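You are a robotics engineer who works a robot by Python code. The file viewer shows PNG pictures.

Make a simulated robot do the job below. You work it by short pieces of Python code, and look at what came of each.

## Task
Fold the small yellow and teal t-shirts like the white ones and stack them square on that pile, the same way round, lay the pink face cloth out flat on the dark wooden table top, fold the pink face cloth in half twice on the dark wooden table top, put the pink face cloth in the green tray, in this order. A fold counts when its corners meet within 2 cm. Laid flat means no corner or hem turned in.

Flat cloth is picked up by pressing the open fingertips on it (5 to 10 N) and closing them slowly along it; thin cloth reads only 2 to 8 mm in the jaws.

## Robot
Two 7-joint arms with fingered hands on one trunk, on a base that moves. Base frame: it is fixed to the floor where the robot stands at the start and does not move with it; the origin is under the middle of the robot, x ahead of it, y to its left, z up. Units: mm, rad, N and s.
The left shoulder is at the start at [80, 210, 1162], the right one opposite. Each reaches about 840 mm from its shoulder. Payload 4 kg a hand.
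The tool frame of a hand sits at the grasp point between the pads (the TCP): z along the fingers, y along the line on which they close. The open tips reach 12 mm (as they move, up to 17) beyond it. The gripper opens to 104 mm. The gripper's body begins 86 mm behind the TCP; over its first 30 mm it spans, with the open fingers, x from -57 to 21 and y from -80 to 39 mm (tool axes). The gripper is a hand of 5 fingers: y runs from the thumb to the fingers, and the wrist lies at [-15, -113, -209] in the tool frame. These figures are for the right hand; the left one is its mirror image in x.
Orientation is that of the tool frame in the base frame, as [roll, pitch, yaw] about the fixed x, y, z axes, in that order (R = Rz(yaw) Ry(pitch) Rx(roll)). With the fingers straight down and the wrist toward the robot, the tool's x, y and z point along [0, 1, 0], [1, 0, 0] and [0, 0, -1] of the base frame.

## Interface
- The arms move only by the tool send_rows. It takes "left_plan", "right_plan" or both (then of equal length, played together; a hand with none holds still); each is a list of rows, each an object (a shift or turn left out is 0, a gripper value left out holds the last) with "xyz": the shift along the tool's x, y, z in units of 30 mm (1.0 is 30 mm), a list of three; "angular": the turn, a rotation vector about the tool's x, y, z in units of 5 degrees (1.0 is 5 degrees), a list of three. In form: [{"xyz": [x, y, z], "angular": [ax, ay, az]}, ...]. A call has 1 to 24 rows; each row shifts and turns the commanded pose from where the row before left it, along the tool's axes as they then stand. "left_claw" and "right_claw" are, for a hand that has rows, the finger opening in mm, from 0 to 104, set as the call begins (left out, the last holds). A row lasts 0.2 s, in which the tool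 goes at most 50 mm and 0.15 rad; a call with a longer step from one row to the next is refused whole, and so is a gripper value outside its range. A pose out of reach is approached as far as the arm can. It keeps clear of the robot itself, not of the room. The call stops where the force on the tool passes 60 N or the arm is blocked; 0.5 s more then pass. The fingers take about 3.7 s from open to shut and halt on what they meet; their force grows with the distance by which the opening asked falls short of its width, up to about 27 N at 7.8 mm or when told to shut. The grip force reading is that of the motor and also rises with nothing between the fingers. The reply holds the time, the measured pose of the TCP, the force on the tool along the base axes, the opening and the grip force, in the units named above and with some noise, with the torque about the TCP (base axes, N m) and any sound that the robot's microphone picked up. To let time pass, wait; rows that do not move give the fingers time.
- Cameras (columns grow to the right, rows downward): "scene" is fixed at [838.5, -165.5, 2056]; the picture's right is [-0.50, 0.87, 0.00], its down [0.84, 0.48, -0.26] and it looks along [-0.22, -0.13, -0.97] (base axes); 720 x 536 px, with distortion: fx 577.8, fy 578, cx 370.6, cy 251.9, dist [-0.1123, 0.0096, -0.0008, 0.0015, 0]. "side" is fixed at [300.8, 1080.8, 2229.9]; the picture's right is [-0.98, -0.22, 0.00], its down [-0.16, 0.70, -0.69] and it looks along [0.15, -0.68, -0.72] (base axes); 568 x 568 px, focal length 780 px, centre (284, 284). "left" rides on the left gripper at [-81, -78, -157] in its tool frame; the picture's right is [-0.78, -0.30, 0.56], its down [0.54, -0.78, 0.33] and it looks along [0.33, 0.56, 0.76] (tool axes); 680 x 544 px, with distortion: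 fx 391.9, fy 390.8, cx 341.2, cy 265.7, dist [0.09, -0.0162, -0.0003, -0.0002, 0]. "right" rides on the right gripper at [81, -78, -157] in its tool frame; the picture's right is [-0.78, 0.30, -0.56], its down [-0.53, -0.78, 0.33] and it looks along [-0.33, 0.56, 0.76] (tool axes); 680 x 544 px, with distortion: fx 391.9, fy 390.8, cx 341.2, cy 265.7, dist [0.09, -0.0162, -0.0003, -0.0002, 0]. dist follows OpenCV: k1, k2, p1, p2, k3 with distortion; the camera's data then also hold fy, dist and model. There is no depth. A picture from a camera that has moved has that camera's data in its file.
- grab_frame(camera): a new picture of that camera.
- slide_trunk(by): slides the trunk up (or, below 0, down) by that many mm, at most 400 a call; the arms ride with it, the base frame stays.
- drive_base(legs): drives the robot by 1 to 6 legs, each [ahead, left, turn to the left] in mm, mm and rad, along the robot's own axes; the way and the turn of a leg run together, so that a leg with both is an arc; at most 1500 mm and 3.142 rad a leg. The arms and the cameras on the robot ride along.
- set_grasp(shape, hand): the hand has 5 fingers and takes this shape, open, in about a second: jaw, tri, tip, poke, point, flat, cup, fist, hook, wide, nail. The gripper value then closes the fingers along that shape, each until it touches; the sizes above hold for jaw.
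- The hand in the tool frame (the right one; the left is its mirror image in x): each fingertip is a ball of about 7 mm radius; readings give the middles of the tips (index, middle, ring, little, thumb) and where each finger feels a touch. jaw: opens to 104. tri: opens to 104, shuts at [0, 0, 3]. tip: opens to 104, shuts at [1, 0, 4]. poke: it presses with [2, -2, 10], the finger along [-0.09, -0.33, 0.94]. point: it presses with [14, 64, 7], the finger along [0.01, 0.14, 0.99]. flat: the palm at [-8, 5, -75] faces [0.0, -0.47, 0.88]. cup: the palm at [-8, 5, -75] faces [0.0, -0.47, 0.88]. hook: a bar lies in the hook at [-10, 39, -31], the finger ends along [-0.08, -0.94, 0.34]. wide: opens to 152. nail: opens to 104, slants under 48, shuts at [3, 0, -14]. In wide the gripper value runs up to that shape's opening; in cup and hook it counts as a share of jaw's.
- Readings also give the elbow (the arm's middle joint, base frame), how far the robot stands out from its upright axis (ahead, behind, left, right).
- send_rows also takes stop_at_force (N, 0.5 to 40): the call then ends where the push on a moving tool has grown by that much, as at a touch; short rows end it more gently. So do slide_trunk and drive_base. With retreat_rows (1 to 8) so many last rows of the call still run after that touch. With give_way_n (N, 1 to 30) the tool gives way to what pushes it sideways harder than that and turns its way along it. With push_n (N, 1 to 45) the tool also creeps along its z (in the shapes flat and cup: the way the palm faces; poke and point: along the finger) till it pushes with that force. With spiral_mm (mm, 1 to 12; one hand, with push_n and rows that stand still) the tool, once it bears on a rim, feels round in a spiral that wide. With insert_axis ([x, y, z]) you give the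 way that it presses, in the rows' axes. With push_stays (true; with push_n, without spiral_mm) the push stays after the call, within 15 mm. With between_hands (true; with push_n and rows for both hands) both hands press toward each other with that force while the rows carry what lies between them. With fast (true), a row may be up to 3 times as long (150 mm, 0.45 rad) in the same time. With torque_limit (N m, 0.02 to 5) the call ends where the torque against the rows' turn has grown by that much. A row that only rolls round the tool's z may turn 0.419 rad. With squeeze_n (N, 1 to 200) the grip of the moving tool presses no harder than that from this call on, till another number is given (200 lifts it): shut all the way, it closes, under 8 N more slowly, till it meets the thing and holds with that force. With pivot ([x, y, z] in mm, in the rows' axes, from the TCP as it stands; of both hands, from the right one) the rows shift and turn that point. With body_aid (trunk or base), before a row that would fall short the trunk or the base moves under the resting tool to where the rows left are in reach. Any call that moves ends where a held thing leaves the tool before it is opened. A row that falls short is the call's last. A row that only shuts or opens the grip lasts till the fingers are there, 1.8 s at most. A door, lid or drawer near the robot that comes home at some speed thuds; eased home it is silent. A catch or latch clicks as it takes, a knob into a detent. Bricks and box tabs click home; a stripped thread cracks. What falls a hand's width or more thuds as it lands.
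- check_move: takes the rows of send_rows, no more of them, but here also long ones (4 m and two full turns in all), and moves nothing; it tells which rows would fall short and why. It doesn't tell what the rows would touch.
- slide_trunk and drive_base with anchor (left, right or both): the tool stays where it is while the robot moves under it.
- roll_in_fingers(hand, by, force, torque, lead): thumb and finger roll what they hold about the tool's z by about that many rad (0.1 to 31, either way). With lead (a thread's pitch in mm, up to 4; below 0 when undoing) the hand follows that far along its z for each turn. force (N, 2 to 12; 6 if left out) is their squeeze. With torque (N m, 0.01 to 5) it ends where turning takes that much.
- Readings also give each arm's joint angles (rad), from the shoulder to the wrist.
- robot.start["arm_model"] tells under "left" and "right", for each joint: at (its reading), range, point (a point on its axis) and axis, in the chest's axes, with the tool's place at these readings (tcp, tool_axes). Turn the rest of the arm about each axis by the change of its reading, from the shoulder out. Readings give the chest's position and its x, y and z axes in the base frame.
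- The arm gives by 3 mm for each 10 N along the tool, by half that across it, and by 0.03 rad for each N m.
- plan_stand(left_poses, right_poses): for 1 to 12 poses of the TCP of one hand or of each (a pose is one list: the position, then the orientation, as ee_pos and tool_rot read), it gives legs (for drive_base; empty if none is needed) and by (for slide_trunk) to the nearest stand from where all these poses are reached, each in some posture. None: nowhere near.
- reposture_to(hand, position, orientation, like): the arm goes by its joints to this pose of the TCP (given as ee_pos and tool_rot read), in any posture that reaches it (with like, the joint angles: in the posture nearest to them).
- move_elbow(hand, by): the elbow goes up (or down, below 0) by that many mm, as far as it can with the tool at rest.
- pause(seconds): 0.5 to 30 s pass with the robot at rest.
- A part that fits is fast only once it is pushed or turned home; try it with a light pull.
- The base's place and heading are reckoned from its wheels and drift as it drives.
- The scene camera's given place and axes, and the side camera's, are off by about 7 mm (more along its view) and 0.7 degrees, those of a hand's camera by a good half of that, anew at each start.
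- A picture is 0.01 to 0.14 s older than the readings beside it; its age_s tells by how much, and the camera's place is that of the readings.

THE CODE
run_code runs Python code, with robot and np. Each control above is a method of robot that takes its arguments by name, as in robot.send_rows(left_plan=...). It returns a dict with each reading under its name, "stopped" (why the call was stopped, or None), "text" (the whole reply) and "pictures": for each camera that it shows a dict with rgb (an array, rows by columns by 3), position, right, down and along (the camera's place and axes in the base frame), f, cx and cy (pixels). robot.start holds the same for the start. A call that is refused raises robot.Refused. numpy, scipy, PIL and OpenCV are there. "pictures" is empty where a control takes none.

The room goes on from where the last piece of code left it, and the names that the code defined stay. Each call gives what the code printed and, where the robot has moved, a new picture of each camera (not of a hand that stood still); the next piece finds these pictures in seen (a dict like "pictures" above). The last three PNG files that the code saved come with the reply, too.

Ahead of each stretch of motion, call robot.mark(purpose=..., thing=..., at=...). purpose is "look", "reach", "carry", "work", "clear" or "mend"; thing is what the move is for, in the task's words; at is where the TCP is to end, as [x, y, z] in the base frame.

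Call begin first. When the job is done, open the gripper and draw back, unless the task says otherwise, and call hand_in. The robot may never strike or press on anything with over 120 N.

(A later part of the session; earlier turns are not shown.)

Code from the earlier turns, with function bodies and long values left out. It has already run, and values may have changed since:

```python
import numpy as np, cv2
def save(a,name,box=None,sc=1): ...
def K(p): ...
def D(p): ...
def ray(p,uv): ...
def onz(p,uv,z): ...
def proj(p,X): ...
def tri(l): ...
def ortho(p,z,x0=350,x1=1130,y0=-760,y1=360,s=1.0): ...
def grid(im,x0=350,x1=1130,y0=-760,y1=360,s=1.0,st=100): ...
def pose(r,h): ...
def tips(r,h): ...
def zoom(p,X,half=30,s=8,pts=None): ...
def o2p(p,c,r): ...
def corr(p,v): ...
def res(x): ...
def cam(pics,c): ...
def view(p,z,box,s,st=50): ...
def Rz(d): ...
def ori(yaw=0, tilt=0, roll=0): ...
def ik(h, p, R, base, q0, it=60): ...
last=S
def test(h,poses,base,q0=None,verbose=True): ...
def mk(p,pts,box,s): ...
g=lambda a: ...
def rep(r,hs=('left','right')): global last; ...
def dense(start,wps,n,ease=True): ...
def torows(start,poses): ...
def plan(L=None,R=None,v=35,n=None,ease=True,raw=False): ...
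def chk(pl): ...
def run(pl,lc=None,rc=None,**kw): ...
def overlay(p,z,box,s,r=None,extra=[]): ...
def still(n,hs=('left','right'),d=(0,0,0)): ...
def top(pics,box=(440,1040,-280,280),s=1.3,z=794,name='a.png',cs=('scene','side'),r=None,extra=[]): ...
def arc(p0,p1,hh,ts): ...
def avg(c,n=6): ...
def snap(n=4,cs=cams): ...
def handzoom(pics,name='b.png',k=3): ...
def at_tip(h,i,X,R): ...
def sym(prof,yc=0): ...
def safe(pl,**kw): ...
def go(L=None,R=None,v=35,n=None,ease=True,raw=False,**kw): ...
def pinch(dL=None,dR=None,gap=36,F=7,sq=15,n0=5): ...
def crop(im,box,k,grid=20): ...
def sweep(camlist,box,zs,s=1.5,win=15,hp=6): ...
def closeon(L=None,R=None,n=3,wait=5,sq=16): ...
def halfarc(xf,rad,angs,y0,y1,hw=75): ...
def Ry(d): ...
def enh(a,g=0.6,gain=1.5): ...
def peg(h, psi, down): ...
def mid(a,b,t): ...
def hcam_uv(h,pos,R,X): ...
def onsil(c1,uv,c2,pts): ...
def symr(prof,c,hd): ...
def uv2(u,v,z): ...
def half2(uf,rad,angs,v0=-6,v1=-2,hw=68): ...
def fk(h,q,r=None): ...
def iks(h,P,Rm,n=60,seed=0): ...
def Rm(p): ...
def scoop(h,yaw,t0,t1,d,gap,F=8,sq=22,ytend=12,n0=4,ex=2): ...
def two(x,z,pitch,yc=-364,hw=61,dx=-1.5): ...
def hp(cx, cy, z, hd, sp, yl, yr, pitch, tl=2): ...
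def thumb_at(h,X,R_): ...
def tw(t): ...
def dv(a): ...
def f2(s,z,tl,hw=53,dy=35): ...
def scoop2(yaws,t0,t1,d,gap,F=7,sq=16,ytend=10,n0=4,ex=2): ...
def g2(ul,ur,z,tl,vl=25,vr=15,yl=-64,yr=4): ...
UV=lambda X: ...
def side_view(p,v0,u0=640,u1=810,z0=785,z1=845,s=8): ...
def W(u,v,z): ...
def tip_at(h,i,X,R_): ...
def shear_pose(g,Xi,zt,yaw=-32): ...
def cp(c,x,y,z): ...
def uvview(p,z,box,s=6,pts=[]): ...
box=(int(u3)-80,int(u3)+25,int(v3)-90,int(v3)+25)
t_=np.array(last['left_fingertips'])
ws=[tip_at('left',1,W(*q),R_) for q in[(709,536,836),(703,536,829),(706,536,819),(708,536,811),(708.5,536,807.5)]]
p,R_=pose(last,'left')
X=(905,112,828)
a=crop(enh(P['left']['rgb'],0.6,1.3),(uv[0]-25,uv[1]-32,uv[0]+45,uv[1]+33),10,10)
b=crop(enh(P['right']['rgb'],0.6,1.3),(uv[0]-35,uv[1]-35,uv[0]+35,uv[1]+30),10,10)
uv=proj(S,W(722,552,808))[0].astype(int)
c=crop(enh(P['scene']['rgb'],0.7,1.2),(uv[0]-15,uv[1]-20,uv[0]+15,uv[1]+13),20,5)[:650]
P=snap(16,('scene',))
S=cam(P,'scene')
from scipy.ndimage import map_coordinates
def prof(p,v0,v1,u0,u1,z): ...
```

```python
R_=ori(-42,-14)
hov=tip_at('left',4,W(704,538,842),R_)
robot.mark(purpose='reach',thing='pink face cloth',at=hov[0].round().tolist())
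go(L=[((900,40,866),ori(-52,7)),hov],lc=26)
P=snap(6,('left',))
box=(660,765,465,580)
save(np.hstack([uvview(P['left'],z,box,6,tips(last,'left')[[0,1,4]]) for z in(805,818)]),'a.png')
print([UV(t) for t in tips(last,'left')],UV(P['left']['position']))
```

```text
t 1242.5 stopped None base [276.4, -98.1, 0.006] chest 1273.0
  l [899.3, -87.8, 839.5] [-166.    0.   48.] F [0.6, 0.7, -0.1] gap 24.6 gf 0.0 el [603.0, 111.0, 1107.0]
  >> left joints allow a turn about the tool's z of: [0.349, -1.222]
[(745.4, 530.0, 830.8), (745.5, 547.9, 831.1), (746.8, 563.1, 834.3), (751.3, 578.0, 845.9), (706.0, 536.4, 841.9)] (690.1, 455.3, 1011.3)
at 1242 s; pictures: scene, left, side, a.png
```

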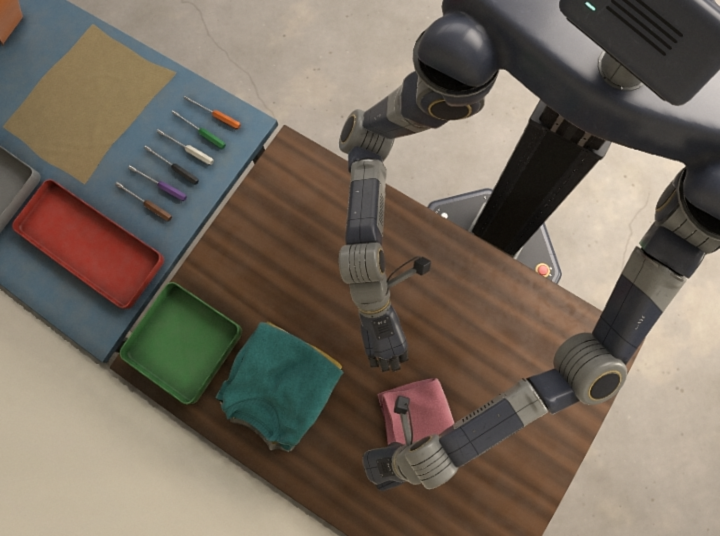

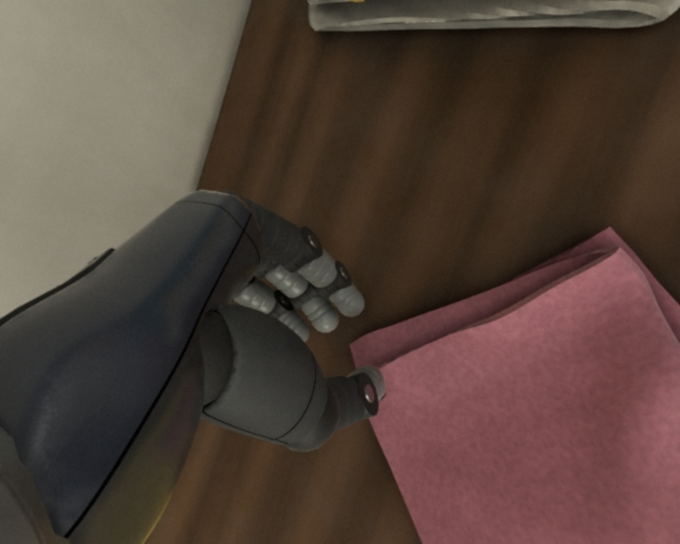

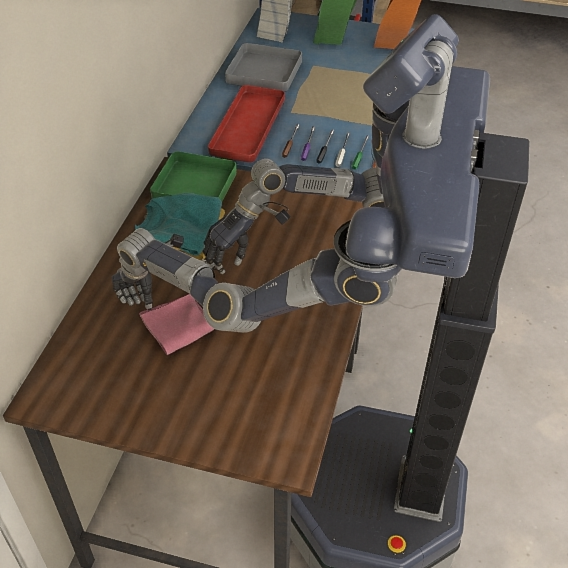

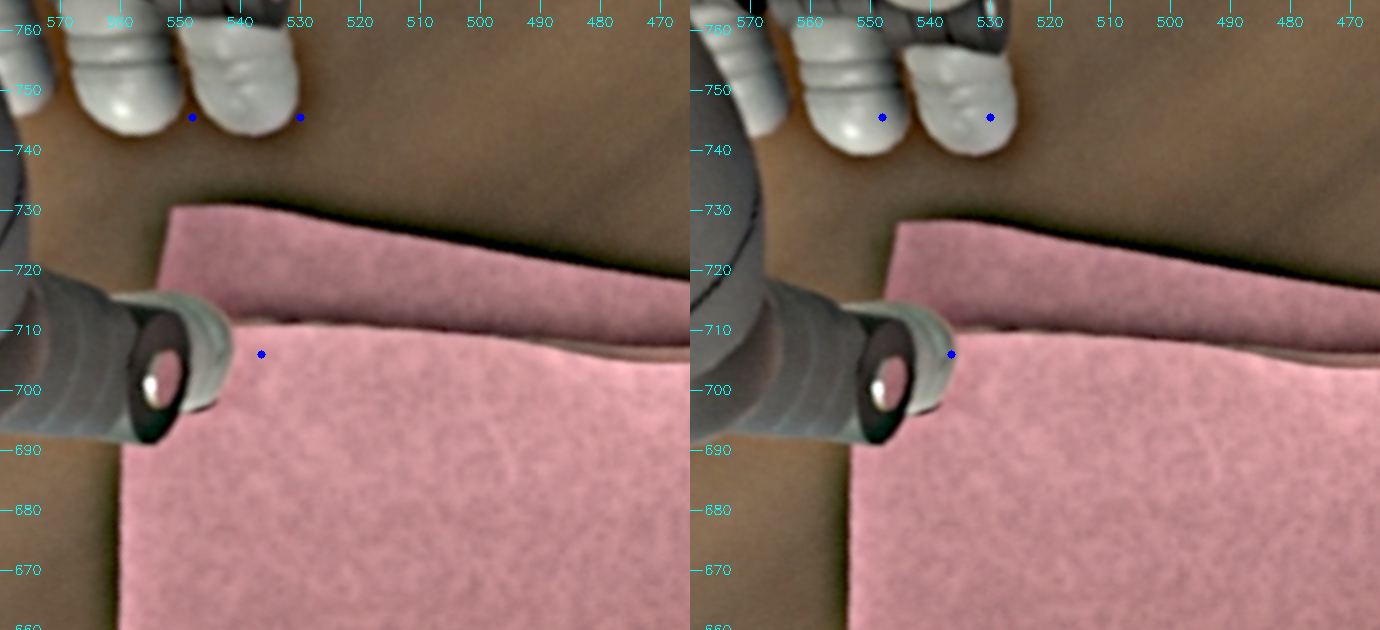

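```python
Xi=W(729,528.5,801.8)
a,t=shear_pose(11,Xi,812,-42); print(t,a[0],UV(a[0]+a[1]@np.array([1,-14,2.8])))
b=(a[0]+W(0,0,0),ori(-42,-27))
print(robot.check_move(**plan(L=[a,b]))['text'][:400])
```

```text
-20.099999999999717 [892.57506585 -83.76468879 809.79938025] (705.3, 536.0, 812.0)
left hand would fall short: row 2 (row 2: joint 4 at its end (1 is at the shoulder); short by 1.0 mm and 0.07 rad; the last pose is in reach with the trunk moved by -50.0 mm; with body_aid the robot looks for a place from which the rows are in reach)
left fingertips at the last pose, as now bent (base frame): [[901.0, -99.0, 797.0], [912.0, -86.0, 797.0], [925.0, -76.0, 800.0], [940.0, -70.0, 810.
at 1242 s; pictures: scene, side
```

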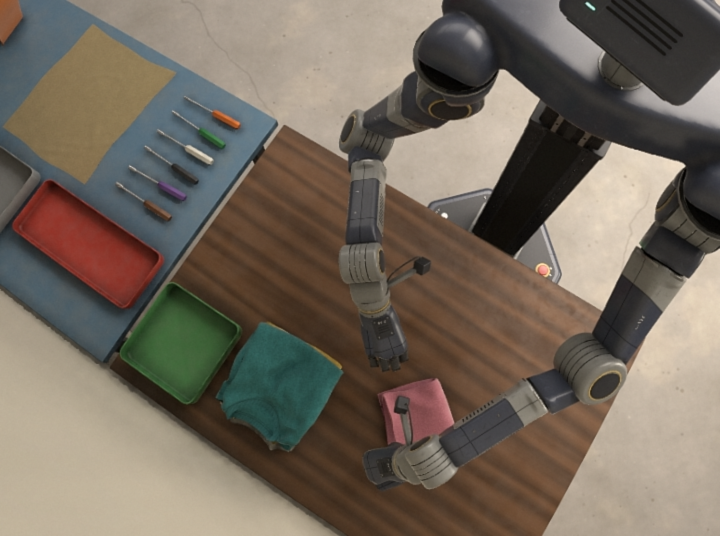

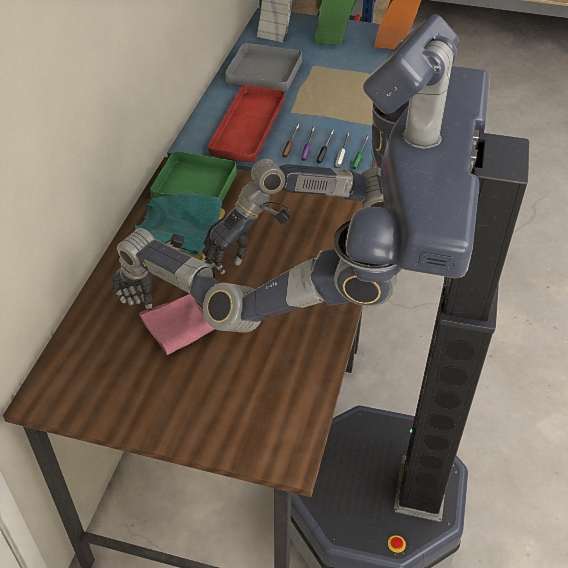

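```python
robot.mark(purpose='work',thing='pink face cloth',at=a[0].round().tolist())
go(L=[(a[0]+W(-1,0,17),a[1])],n=4,lc=11)
print([UV(t) for t in tips(last,'left')])
t_=np.array(last['left_fingertips']); R_=ori(-42,-20)
tg=tip_at('left',1,W(729.5,546,801.2),R_)
go(L=[tg],n=4)
P=snap(6,('left',))
save(np.hstack([uvview(P['left'],z,box,6,tips(last,'left')[[0,1,4]]) for z in(800,810)]),'a.png')
print([UV(t) for t in tips(last,'left')],UV(P['left']['position']))
```

```text
t 1243.8 stopped None base [276.4, -98.1, 0.006] chest 1273.0
  l [891.9, -83.1, 826.8] [-160.    0.   48.] F [-0.3, 0.1, 0.3] gap 10.5 gf 0.1 el [611.0, 89.0, 1121.0]
  >> left joints allow a turn about the tool's z of: [0.175, -1.047]
[(727.2, 528.5, 819.4), (728.8, 546.8, 819.5), (730.7, 561.6, 822.9), (737.4, 576.5, 832.3), (708.7, 535.3, 828.6)]
t 1245.1 stopped None base [276.4, -98.1, 0.006] chest 1273.1
  l [892.9, -84.7, 809.1] [-160.    0.   48.] F [0.1, 1.2, 3.9] gap 11.4 gf 0.1 el [611.0, 73.0, 1124.0]
  >> left joints allow a turn about the tool's z of: [0.0, -0.873]
[(730.0, 528.9, 800.6), (729.7, 545.6, 801.9), (732.5, 561.1, 805.2), (739.3, 576.0, 814.6), (706.0, 535.7, 810.7)] (701.1, 453.2, 983.9)
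at 1245 s; pictures: scene, left, side, a.png
```

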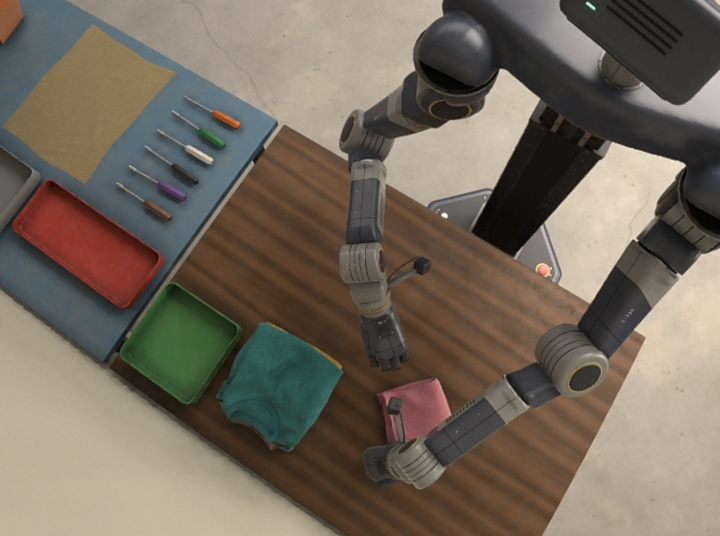

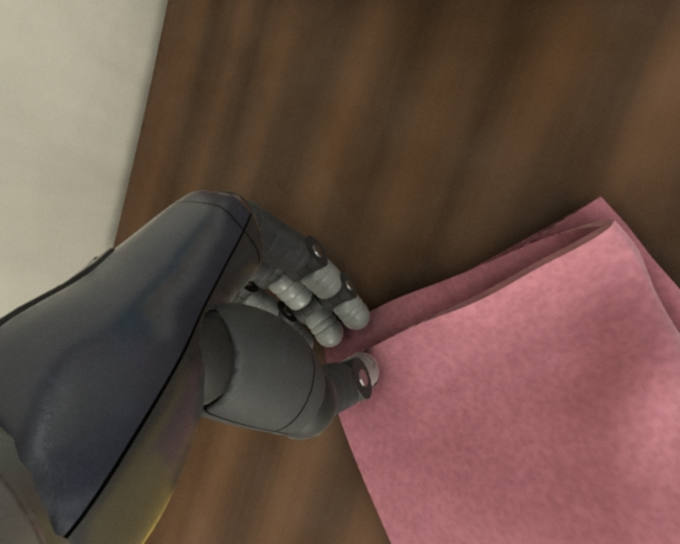

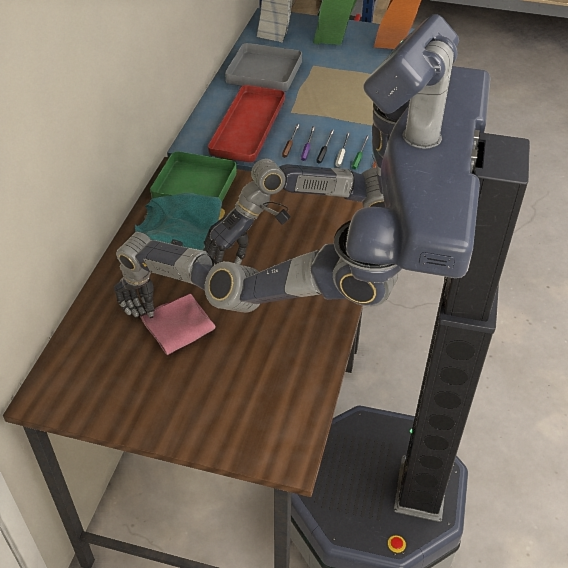

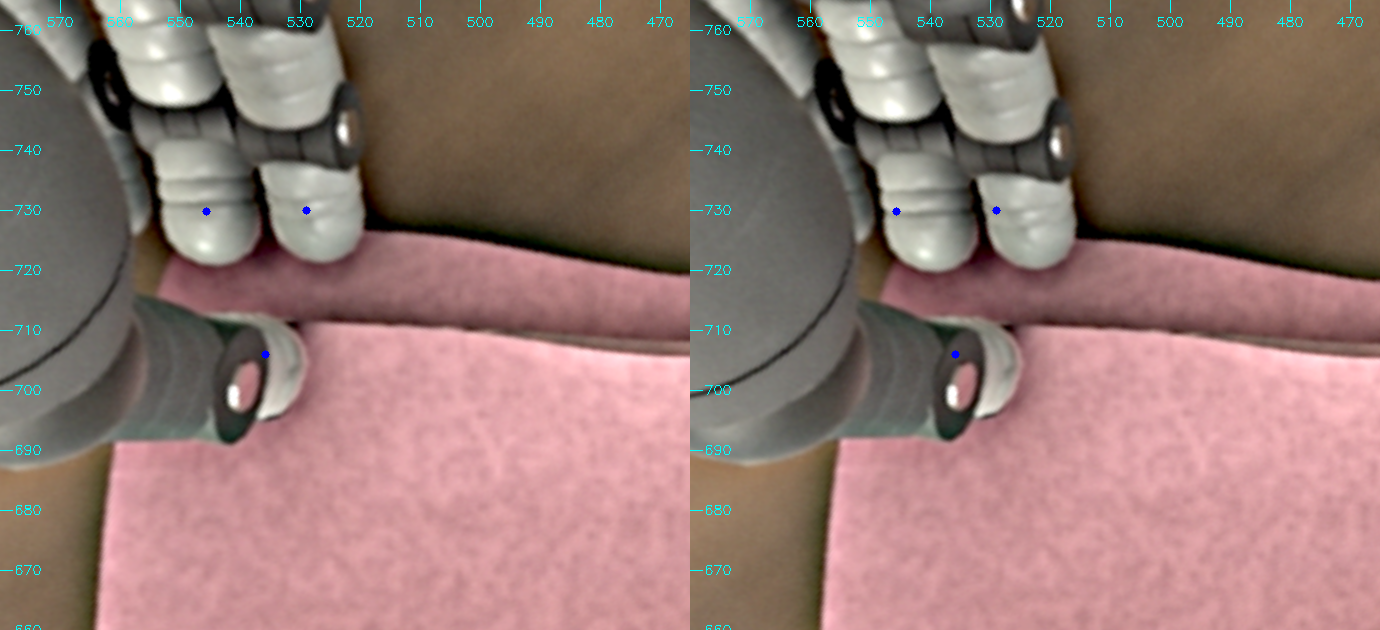

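```python
p,R_=pose(last,'left')
pl=plan(L=[(p+W(-3,0,-2.8),ori(-42,-23))],n=2,ease=False); pl['left_plan']+=[{'xyz':[0,0,0]}]*4
print(robot.check_move(**pl)['text'][:200])
run(pl,lc=0,squeeze_n=12)
P=snap(6,('left',))
save(np.hstack([uvview(P['left'],z,box,6,tips(last,'left')[[0,1,4]]) for z in(800,810)]),'a.png')
print([UV(t) for t in tips(last,'left')],UV(P['left']['position']))
```

```text
every row is in reach
left fingertips at the last pose, as now bent (base frame): [[893.0, -93.0, 797.0], [904.0, -80.0, 799.0], [916.0, -70.0, 801.0], [932.0, -64.0, 811.0], [880.0, -72.0, 808.0]]
t 1246.5 stopped None base [276.4, -98.1, 0.006] chest 1273.0
  l [891.1, -83.3, 807.3] [-157.   -0.   48.] F [-0.6, -0.1, 4.9] gap 0.0 gf 12.2 el [616.0, 46.0, 1144.0]
  >> left_mean force: [-0.06, -0.12, 5.47] | right_mean force: [1.44, -1.15, -0.15] | left joints allow a turn about the tool's z of: [0.0, -0.873]
[(717.8, 527.3, 802.9), (719.0, 546.2, 804.0), (717.4, 561.3, 806.9), (724.5, 577.5, 817.7), (714.9, 535.2, 806.4)] (707.9, 452.6, 982.6)
at 1246 s; pictures: scene, left, side, a.png
```

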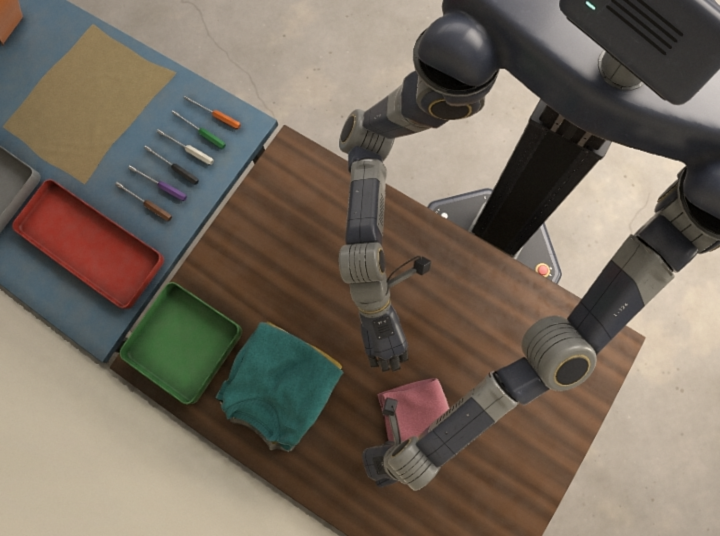

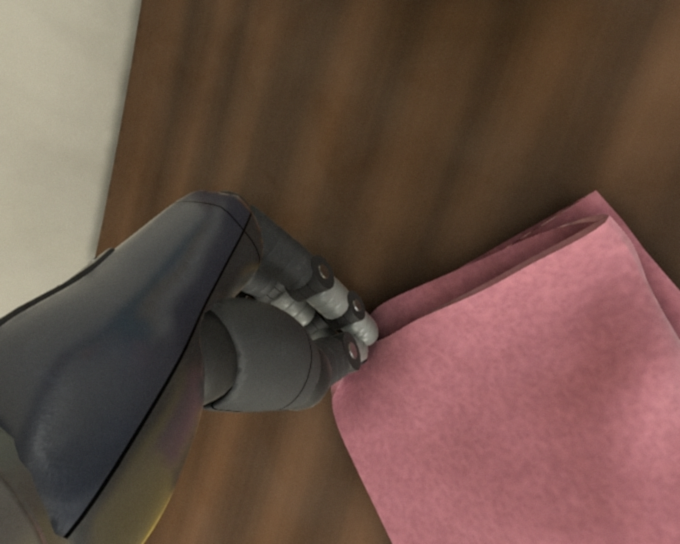

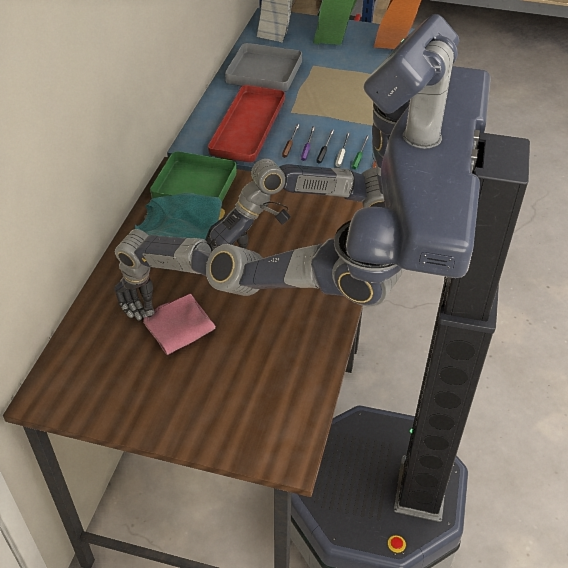

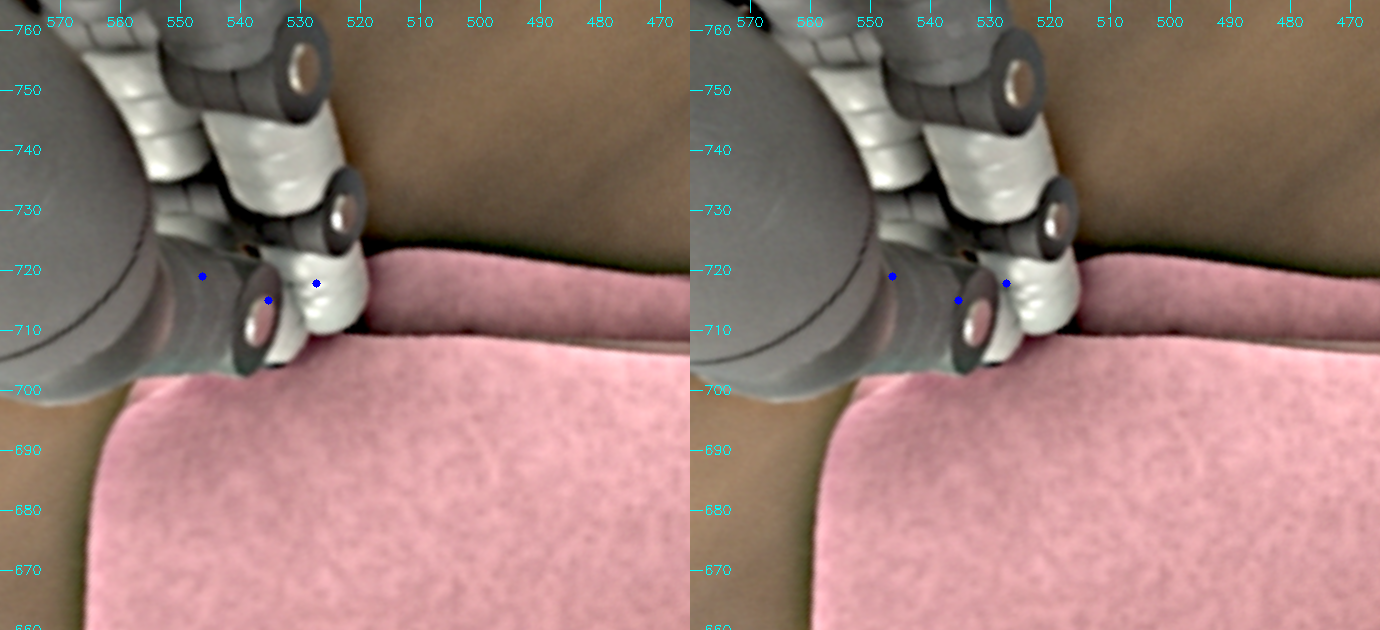

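```python
p,R_=pose(last,'left')
robot.mark(purpose='clear',thing='pink face cloth',at=(p+W(4,0,36)).round().tolist())
r=run(plan(L=[(p+W(0,0,6),ori(-42,-21))],n=2,ease=False))
r=run(plan(L=[(p+W(1,0,20),ori(-42,-17)),(p+W(8,0,36),ori(-42,-12))],n=5),lc=28,squeeze_n=16)
P=snap(6,('left',))
save(np.hstack([uvview(P['left'],z,box,6,tips(last,'left')[[0,1,4]]) for z in(803,813)]),'a.png')
print([UV(t) for t in tips(last,'left')],UV(P['left']['position']))
```

```text
t 1248.0 stopped None base [276.4, -98.1, 0.006] chest 1273.0
  l [889.2, -81.9, 811.7] [-159.    0.   48.] F [0.5, 0.3, -0.2] gap 0.0 gf 11.7 el [611.0, 78.0, 1122.0]
  >> left joints allow a turn about the tool's z of: [0.0, -1.047]
t 1249.4 stopped None base [276.4, -98.1, 0.006] chest 1272.7
  l [896.7, -88.3, 843.2] [-168.    0.   48.] F [-0.5, 0.8, -1.5] gap 27.9 gf 0.0 el [599.0, 125.0, 1100.0]
  >> left joints allow a turn about the tool's z of: [0.349, -1.396]
[(745.0, 527.7, 835.3), (745.0, 545.6, 834.8), (745.9, 561.6, 839.5), (751.1, 577.0, 849.5), (703.5, 534.8, 844.4)] (682.0, 454.0, 1013.9)
at 1249 s; pictures: scene, left, side, a.png
```

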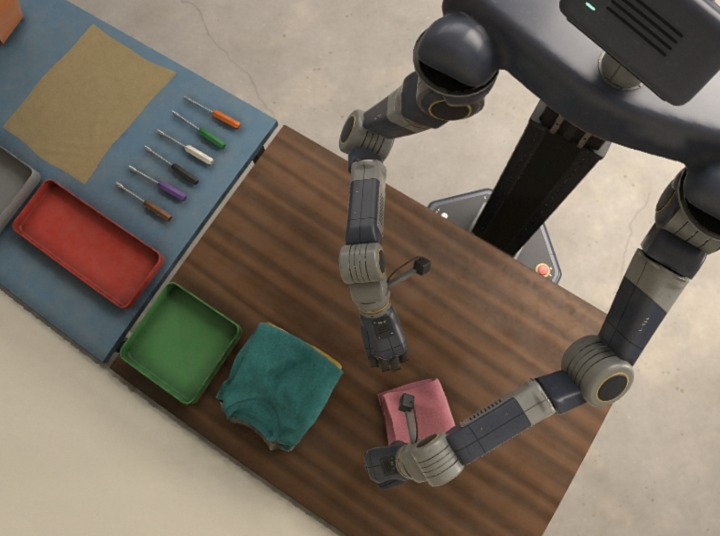

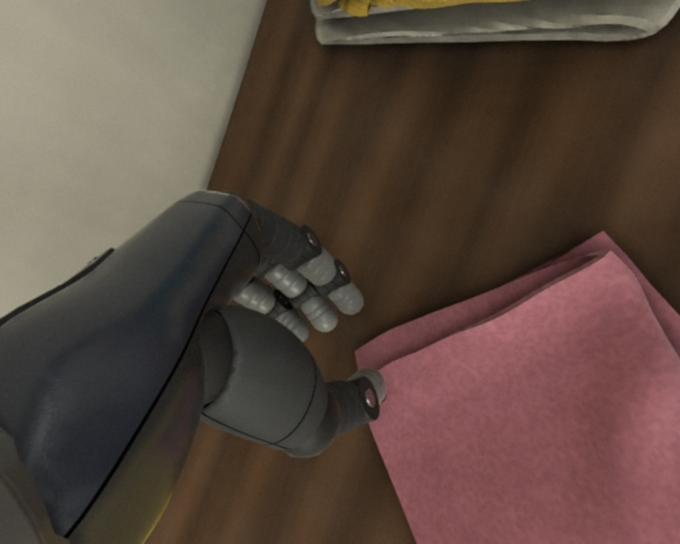

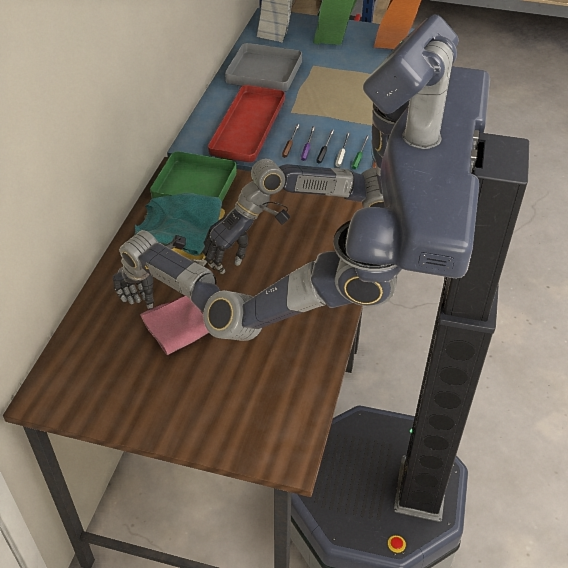

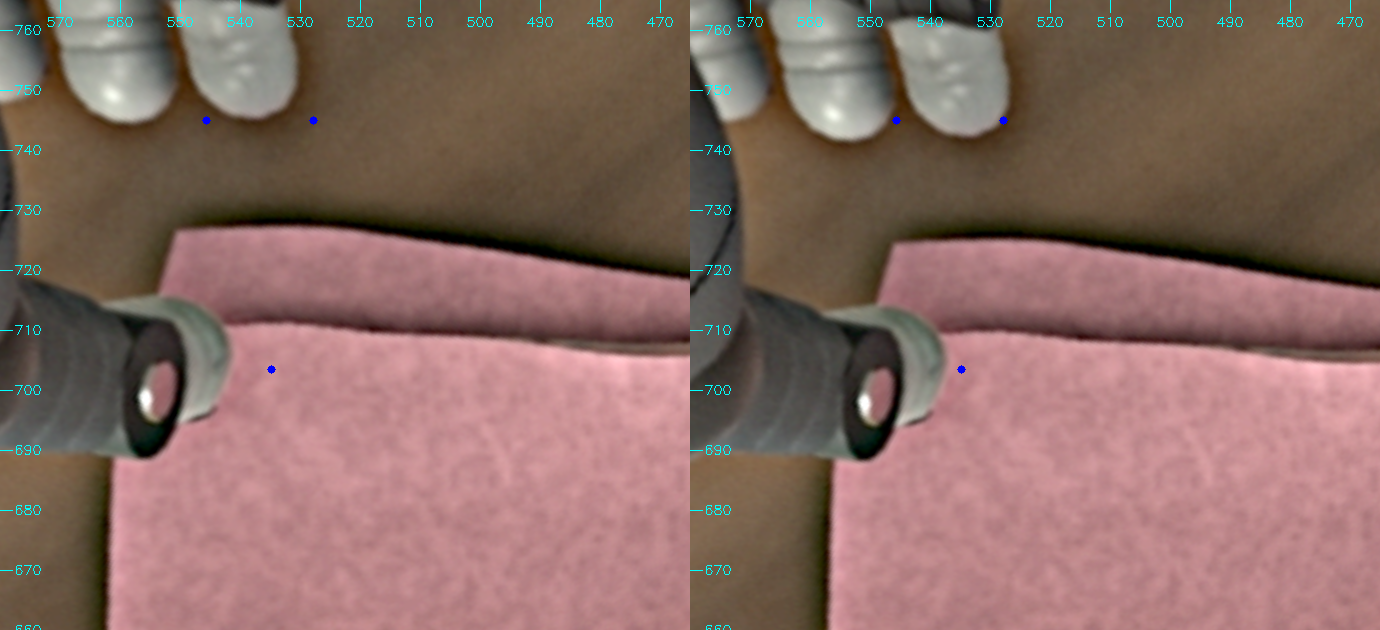

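```python
X=(905,112,830)
robot.mark(purpose='clear',thing='pink face cloth',at=list(X))
go(L=[((900,20,860),ori(-52,8)),(X,ori(-62,26))])
P=snap(12,('left','scene'))
S=cam(P,'scene')
save(np.hstack([uvview(S,808,(570,760,400,580),4),cv2.resize(crop(enh(P['left']['rgb'],0.6,1.3),(420,100,630,220),6),(1330,760))]),'a.png')
for v0,v1 in[(543,549)]:
    us,pr=prof(S,v0,v1,705,745,808)
    print(v0,[(float(u),int(x)) for u,x in zip(us[::3],pr[0][::3])])
```

```text
t 1251.5 stopped None base [276.4, -98.1, 0.006] chest 1272.6
  l [905.9, 112.4, 830.9] [154.  -0.  28.] F [-0.4, -0.5, 0.0] gap 27.9 gf 0.1 el [554.0, 218.0, 1076.0]
  >> left joints allow a turn about the tool's z of: [0.0, -3.316]
543 [(705.0, 172), (706.5, 172), (708.0, 172), (709.5, 172), (711.0, 173), (712.5, 174), (714.0, 172), (715.5, 155), (717.0, 129), (718.5, 114), (720.0, 114), (721.5, 117), (723.0, 119), (724.5, 121), (726.0, 122), (727.5, 124), (729.0, 125), (730.5, 126), (732.0, 124), (733.5, 122), (735.0, 107), (736.5, 80), (738.0, 63), (739.5, 61), (741.0, 62), (742.5, 63), (744.0, 64)]
at 1251 s; pictures: scene, left, side
```

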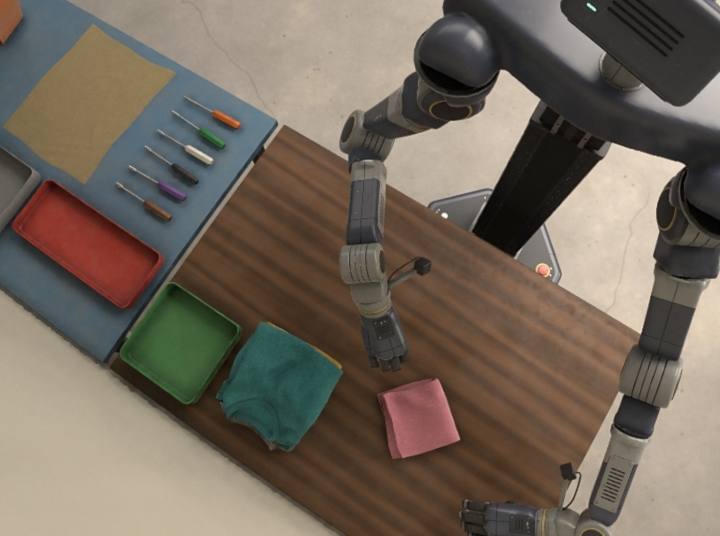

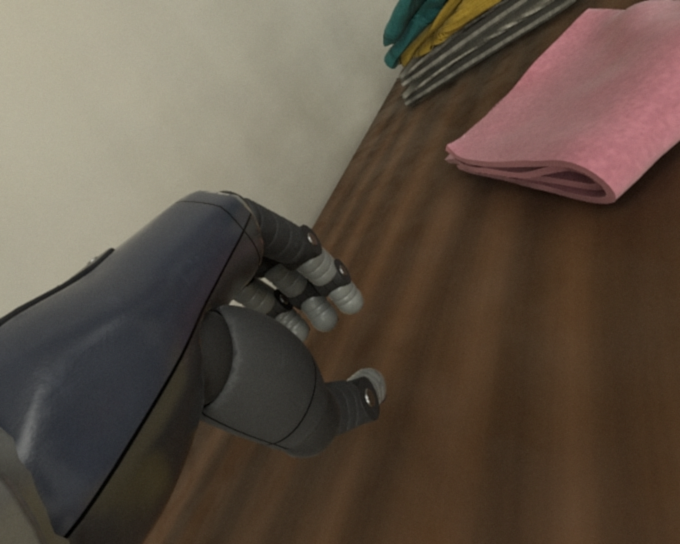

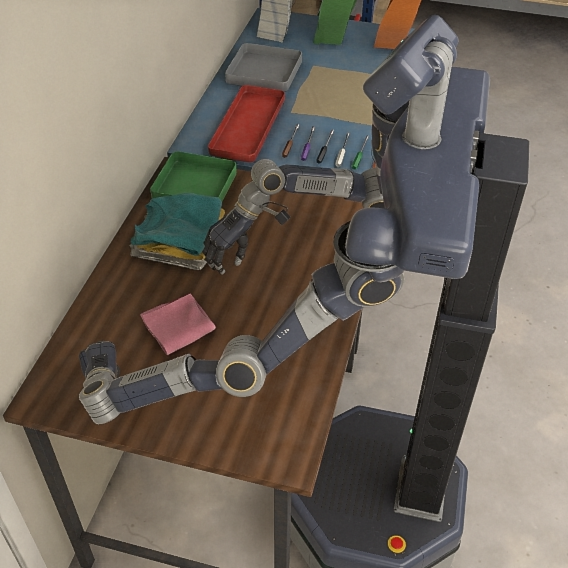

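```python
save(uvview(S,808,(670,760,480,580),8),'b.png')
save(crop(enh(P['left']['rgb'],0.6,1.3),(430,120,630,215),7),'c.png')
```

```text
at 1251 s; pictures: b.png, c.png
```

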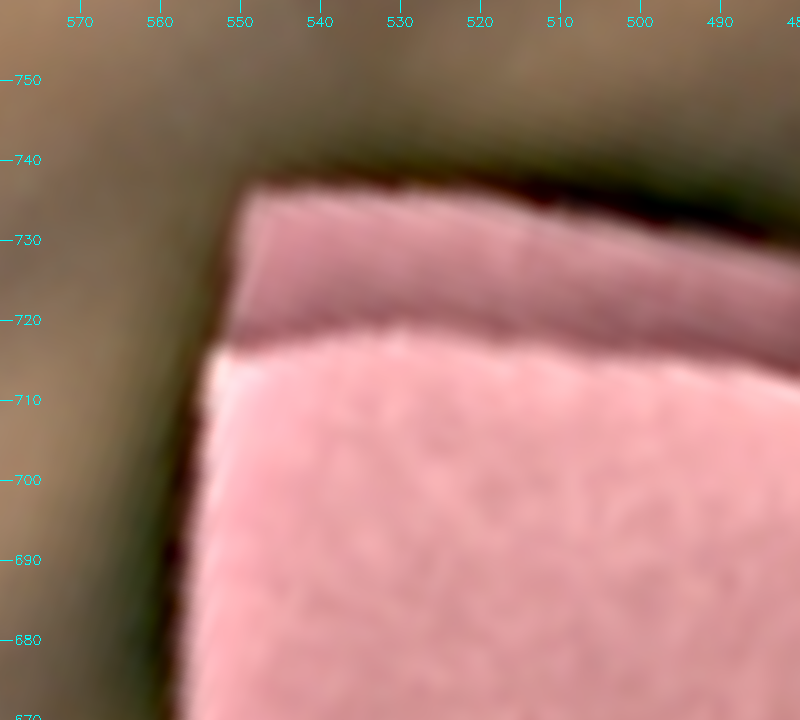

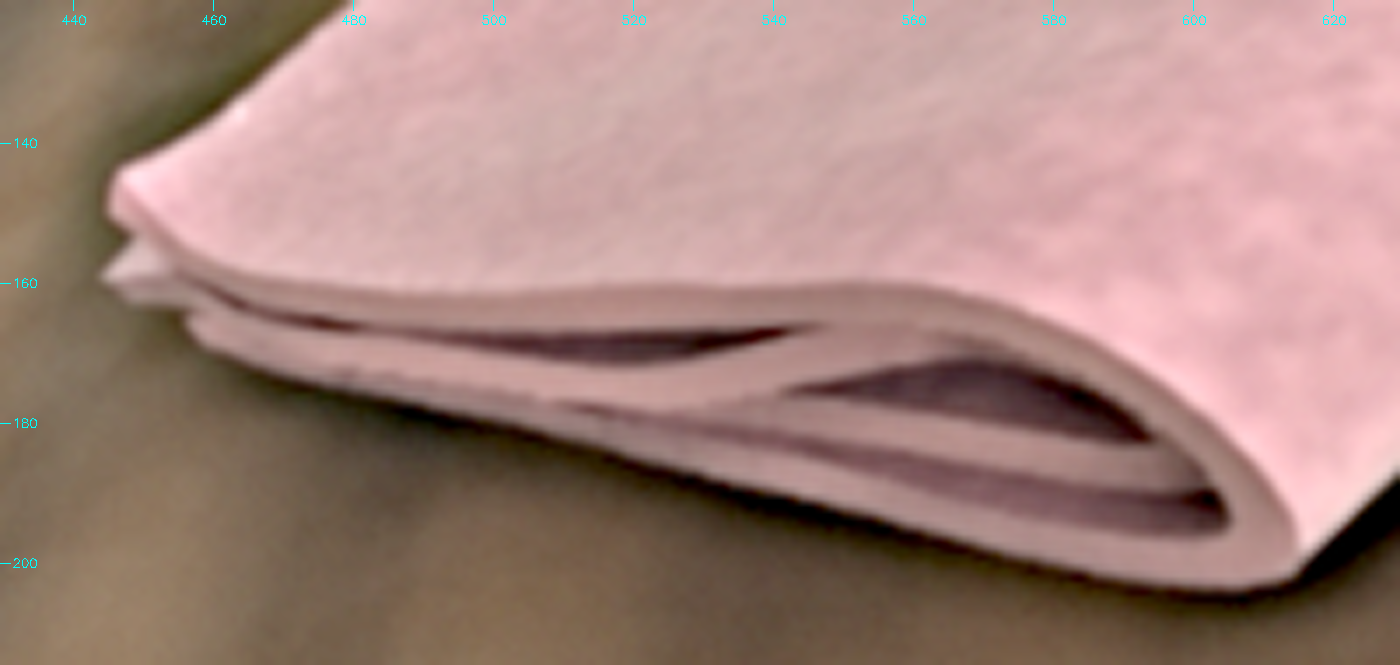

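```python
R_=ori(-42,-15)
hov=tip_at('left',4,W(697,550,838),R_)
robot.mark(purpose='reach',thing='pink face cloth',at=hov[0].round().tolist())
go(L=[((902,45,864),ori(-52,7)),hov],lc=24.5)
P=snap(6,('left',))
save(np.hstack([uvview(P['left'],z,box,6,tips(last,'left')[[0,1,4]]) for z in(801,816)]),'d.png')
print([UV(t) for t in tips(last,'left')],UV(P['left']['position']))
```

```text
t 1253.5 stopped None base [276.4, -98.1, 0.006] chest 1273.3
  l [902.4, -73.8, 835.3] [-165.   -0.   48.] F [-0.1, 1.2, 0.4] gap 24.9 gf 0.1 el [607.0, 116.0, 1113.0]
  >> left joints allow a turn about the tool's z of: [0.349, -1.222]
[(737.7, 543.1, 826.1), (737.3, 559.7, 826.1), (739.8, 576.7, 830.3), (744.5, 591.1, 842.3), (700.5, 548.4, 837.8)] (686.7, 466.7, 1007.4)
at 1253 s; pictures: scene, left, side, d.png
```

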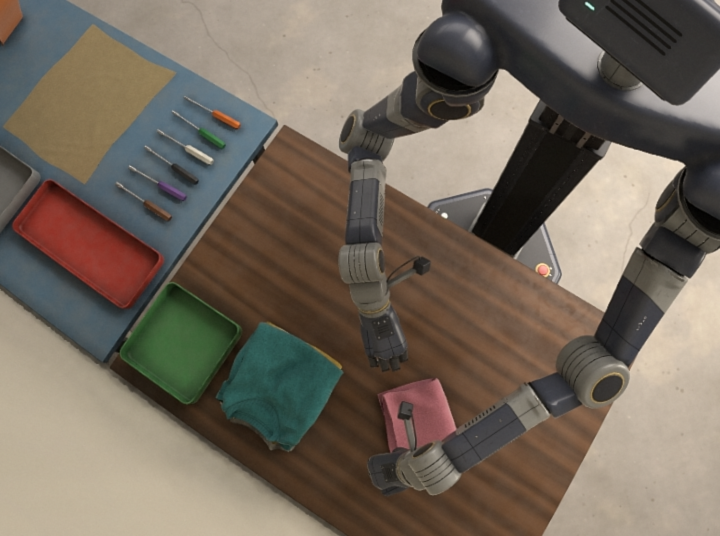

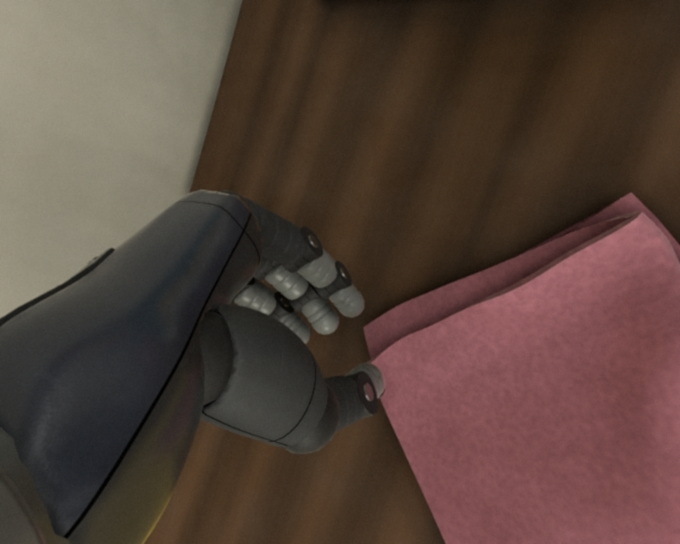

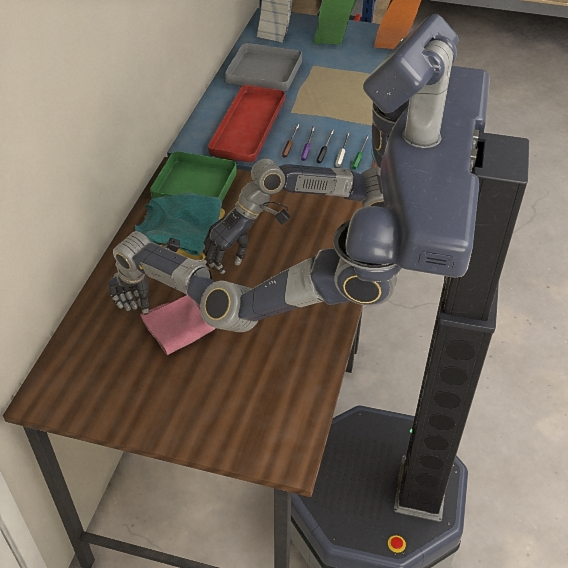

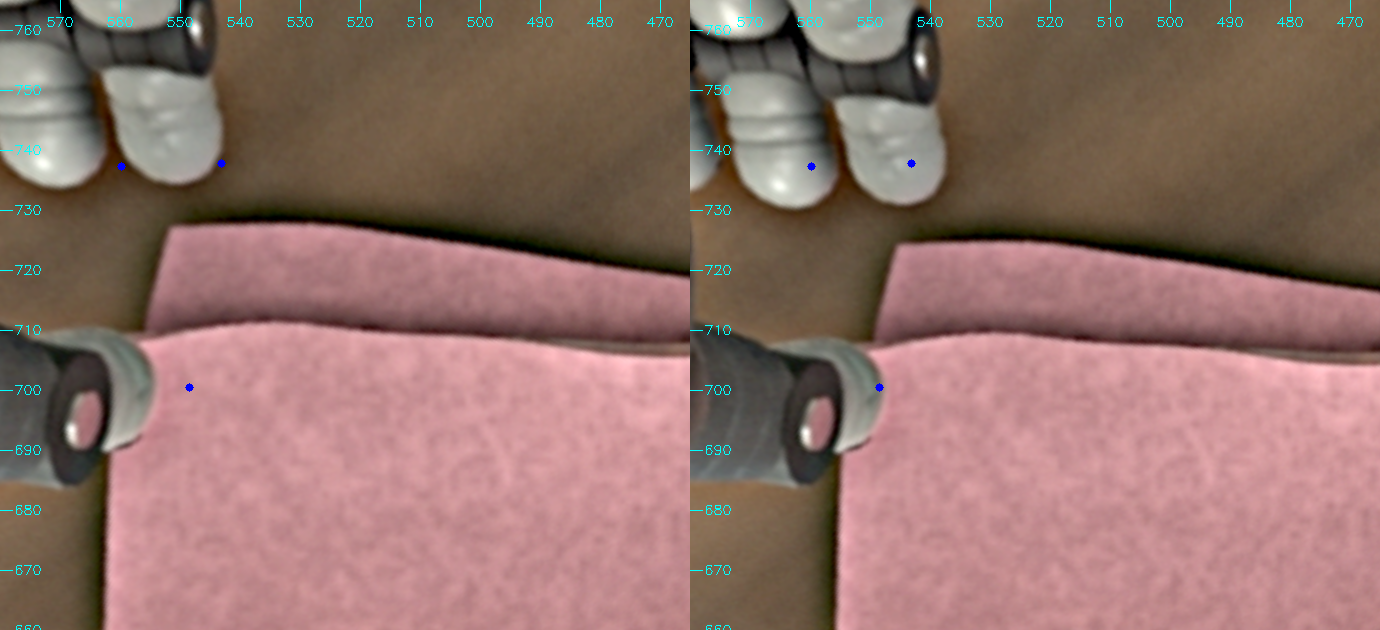

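```python
R_=ori(-42,-15.5)
tg=tip_at('left',0,W(736.5,542.5,798.6),R_)
robot.mark(purpose='work',thing='pink face cloth',at=tg[0].round().tolist())
go(L=[tg],n=5)
print([UV(t) for t in tips(last,'left')])
T0=tips(last,'left')[4]
def thumb_pose(g,Xt,t):
    R_=ori(-42,t); return (Xt-R_@np.array([1,-(g/2+8.5),2.8]),R_)
Xt=W(698.5,548,810.5)
pl=plan(L=[thumb_pose(20.5,Xt,-13),thumb_pose(18,Xt,-6),thumb_pose(17,Xt,0)],raw=True)
run(pl,lc=last['left_finger_gap']-6,squeeze_n=5)
P=snap(6,('left','right'))
save(np.hstack([uvview(P['left'],808,box,6,tips(last,'left')[[0,1,4]]),uvview(P['right'],808,box,6)]),'a.png')
print([UV(t) for t in tips(last,'left')],UV(P['left']['position']))
```

```text
t 1254.9 stopped None base [276.4, -98.1, 0.006] chest 1273.4
  l [901.3, -73.6, 807.9] [-165.    0.   48.] F [0.5, 0.8, 2.6] gap 23.4 gf 0.0 el [606.0, 102.0, 1111.0]
  >> left joints allow a turn about the tool's z of: [0.175, -1.047]
[(736.7, 542.5, 798.7), (736.3, 559.1, 798.6), (738.9, 576.1, 802.6), (743.6, 590.6, 814.4), (699.5, 547.8, 810.5)]
t 1255.9 stopped None base [276.4, -98.0, 0.006] chest 1273.3
  l [897.0, -70.9, 813.0] [-180.    0.   48.] F [-0.6, -0.1, -0.1] gap 16.5 gf 2.9 el [561.0, 162.0, 1063.0]
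  >> left joints allow a turn about the tool's z of: [0.698, -1.745]
[(728.1, 541.8, 810.2), (728.6, 558.8, 810.0), (726.1, 575.2, 812.0), (728.5, 590.8, 824.3), (704.7, 548.2, 811.2)] (636.9, 467.0, 971.1)
at 1256 s; pictures: scene, left, side, a.png
```

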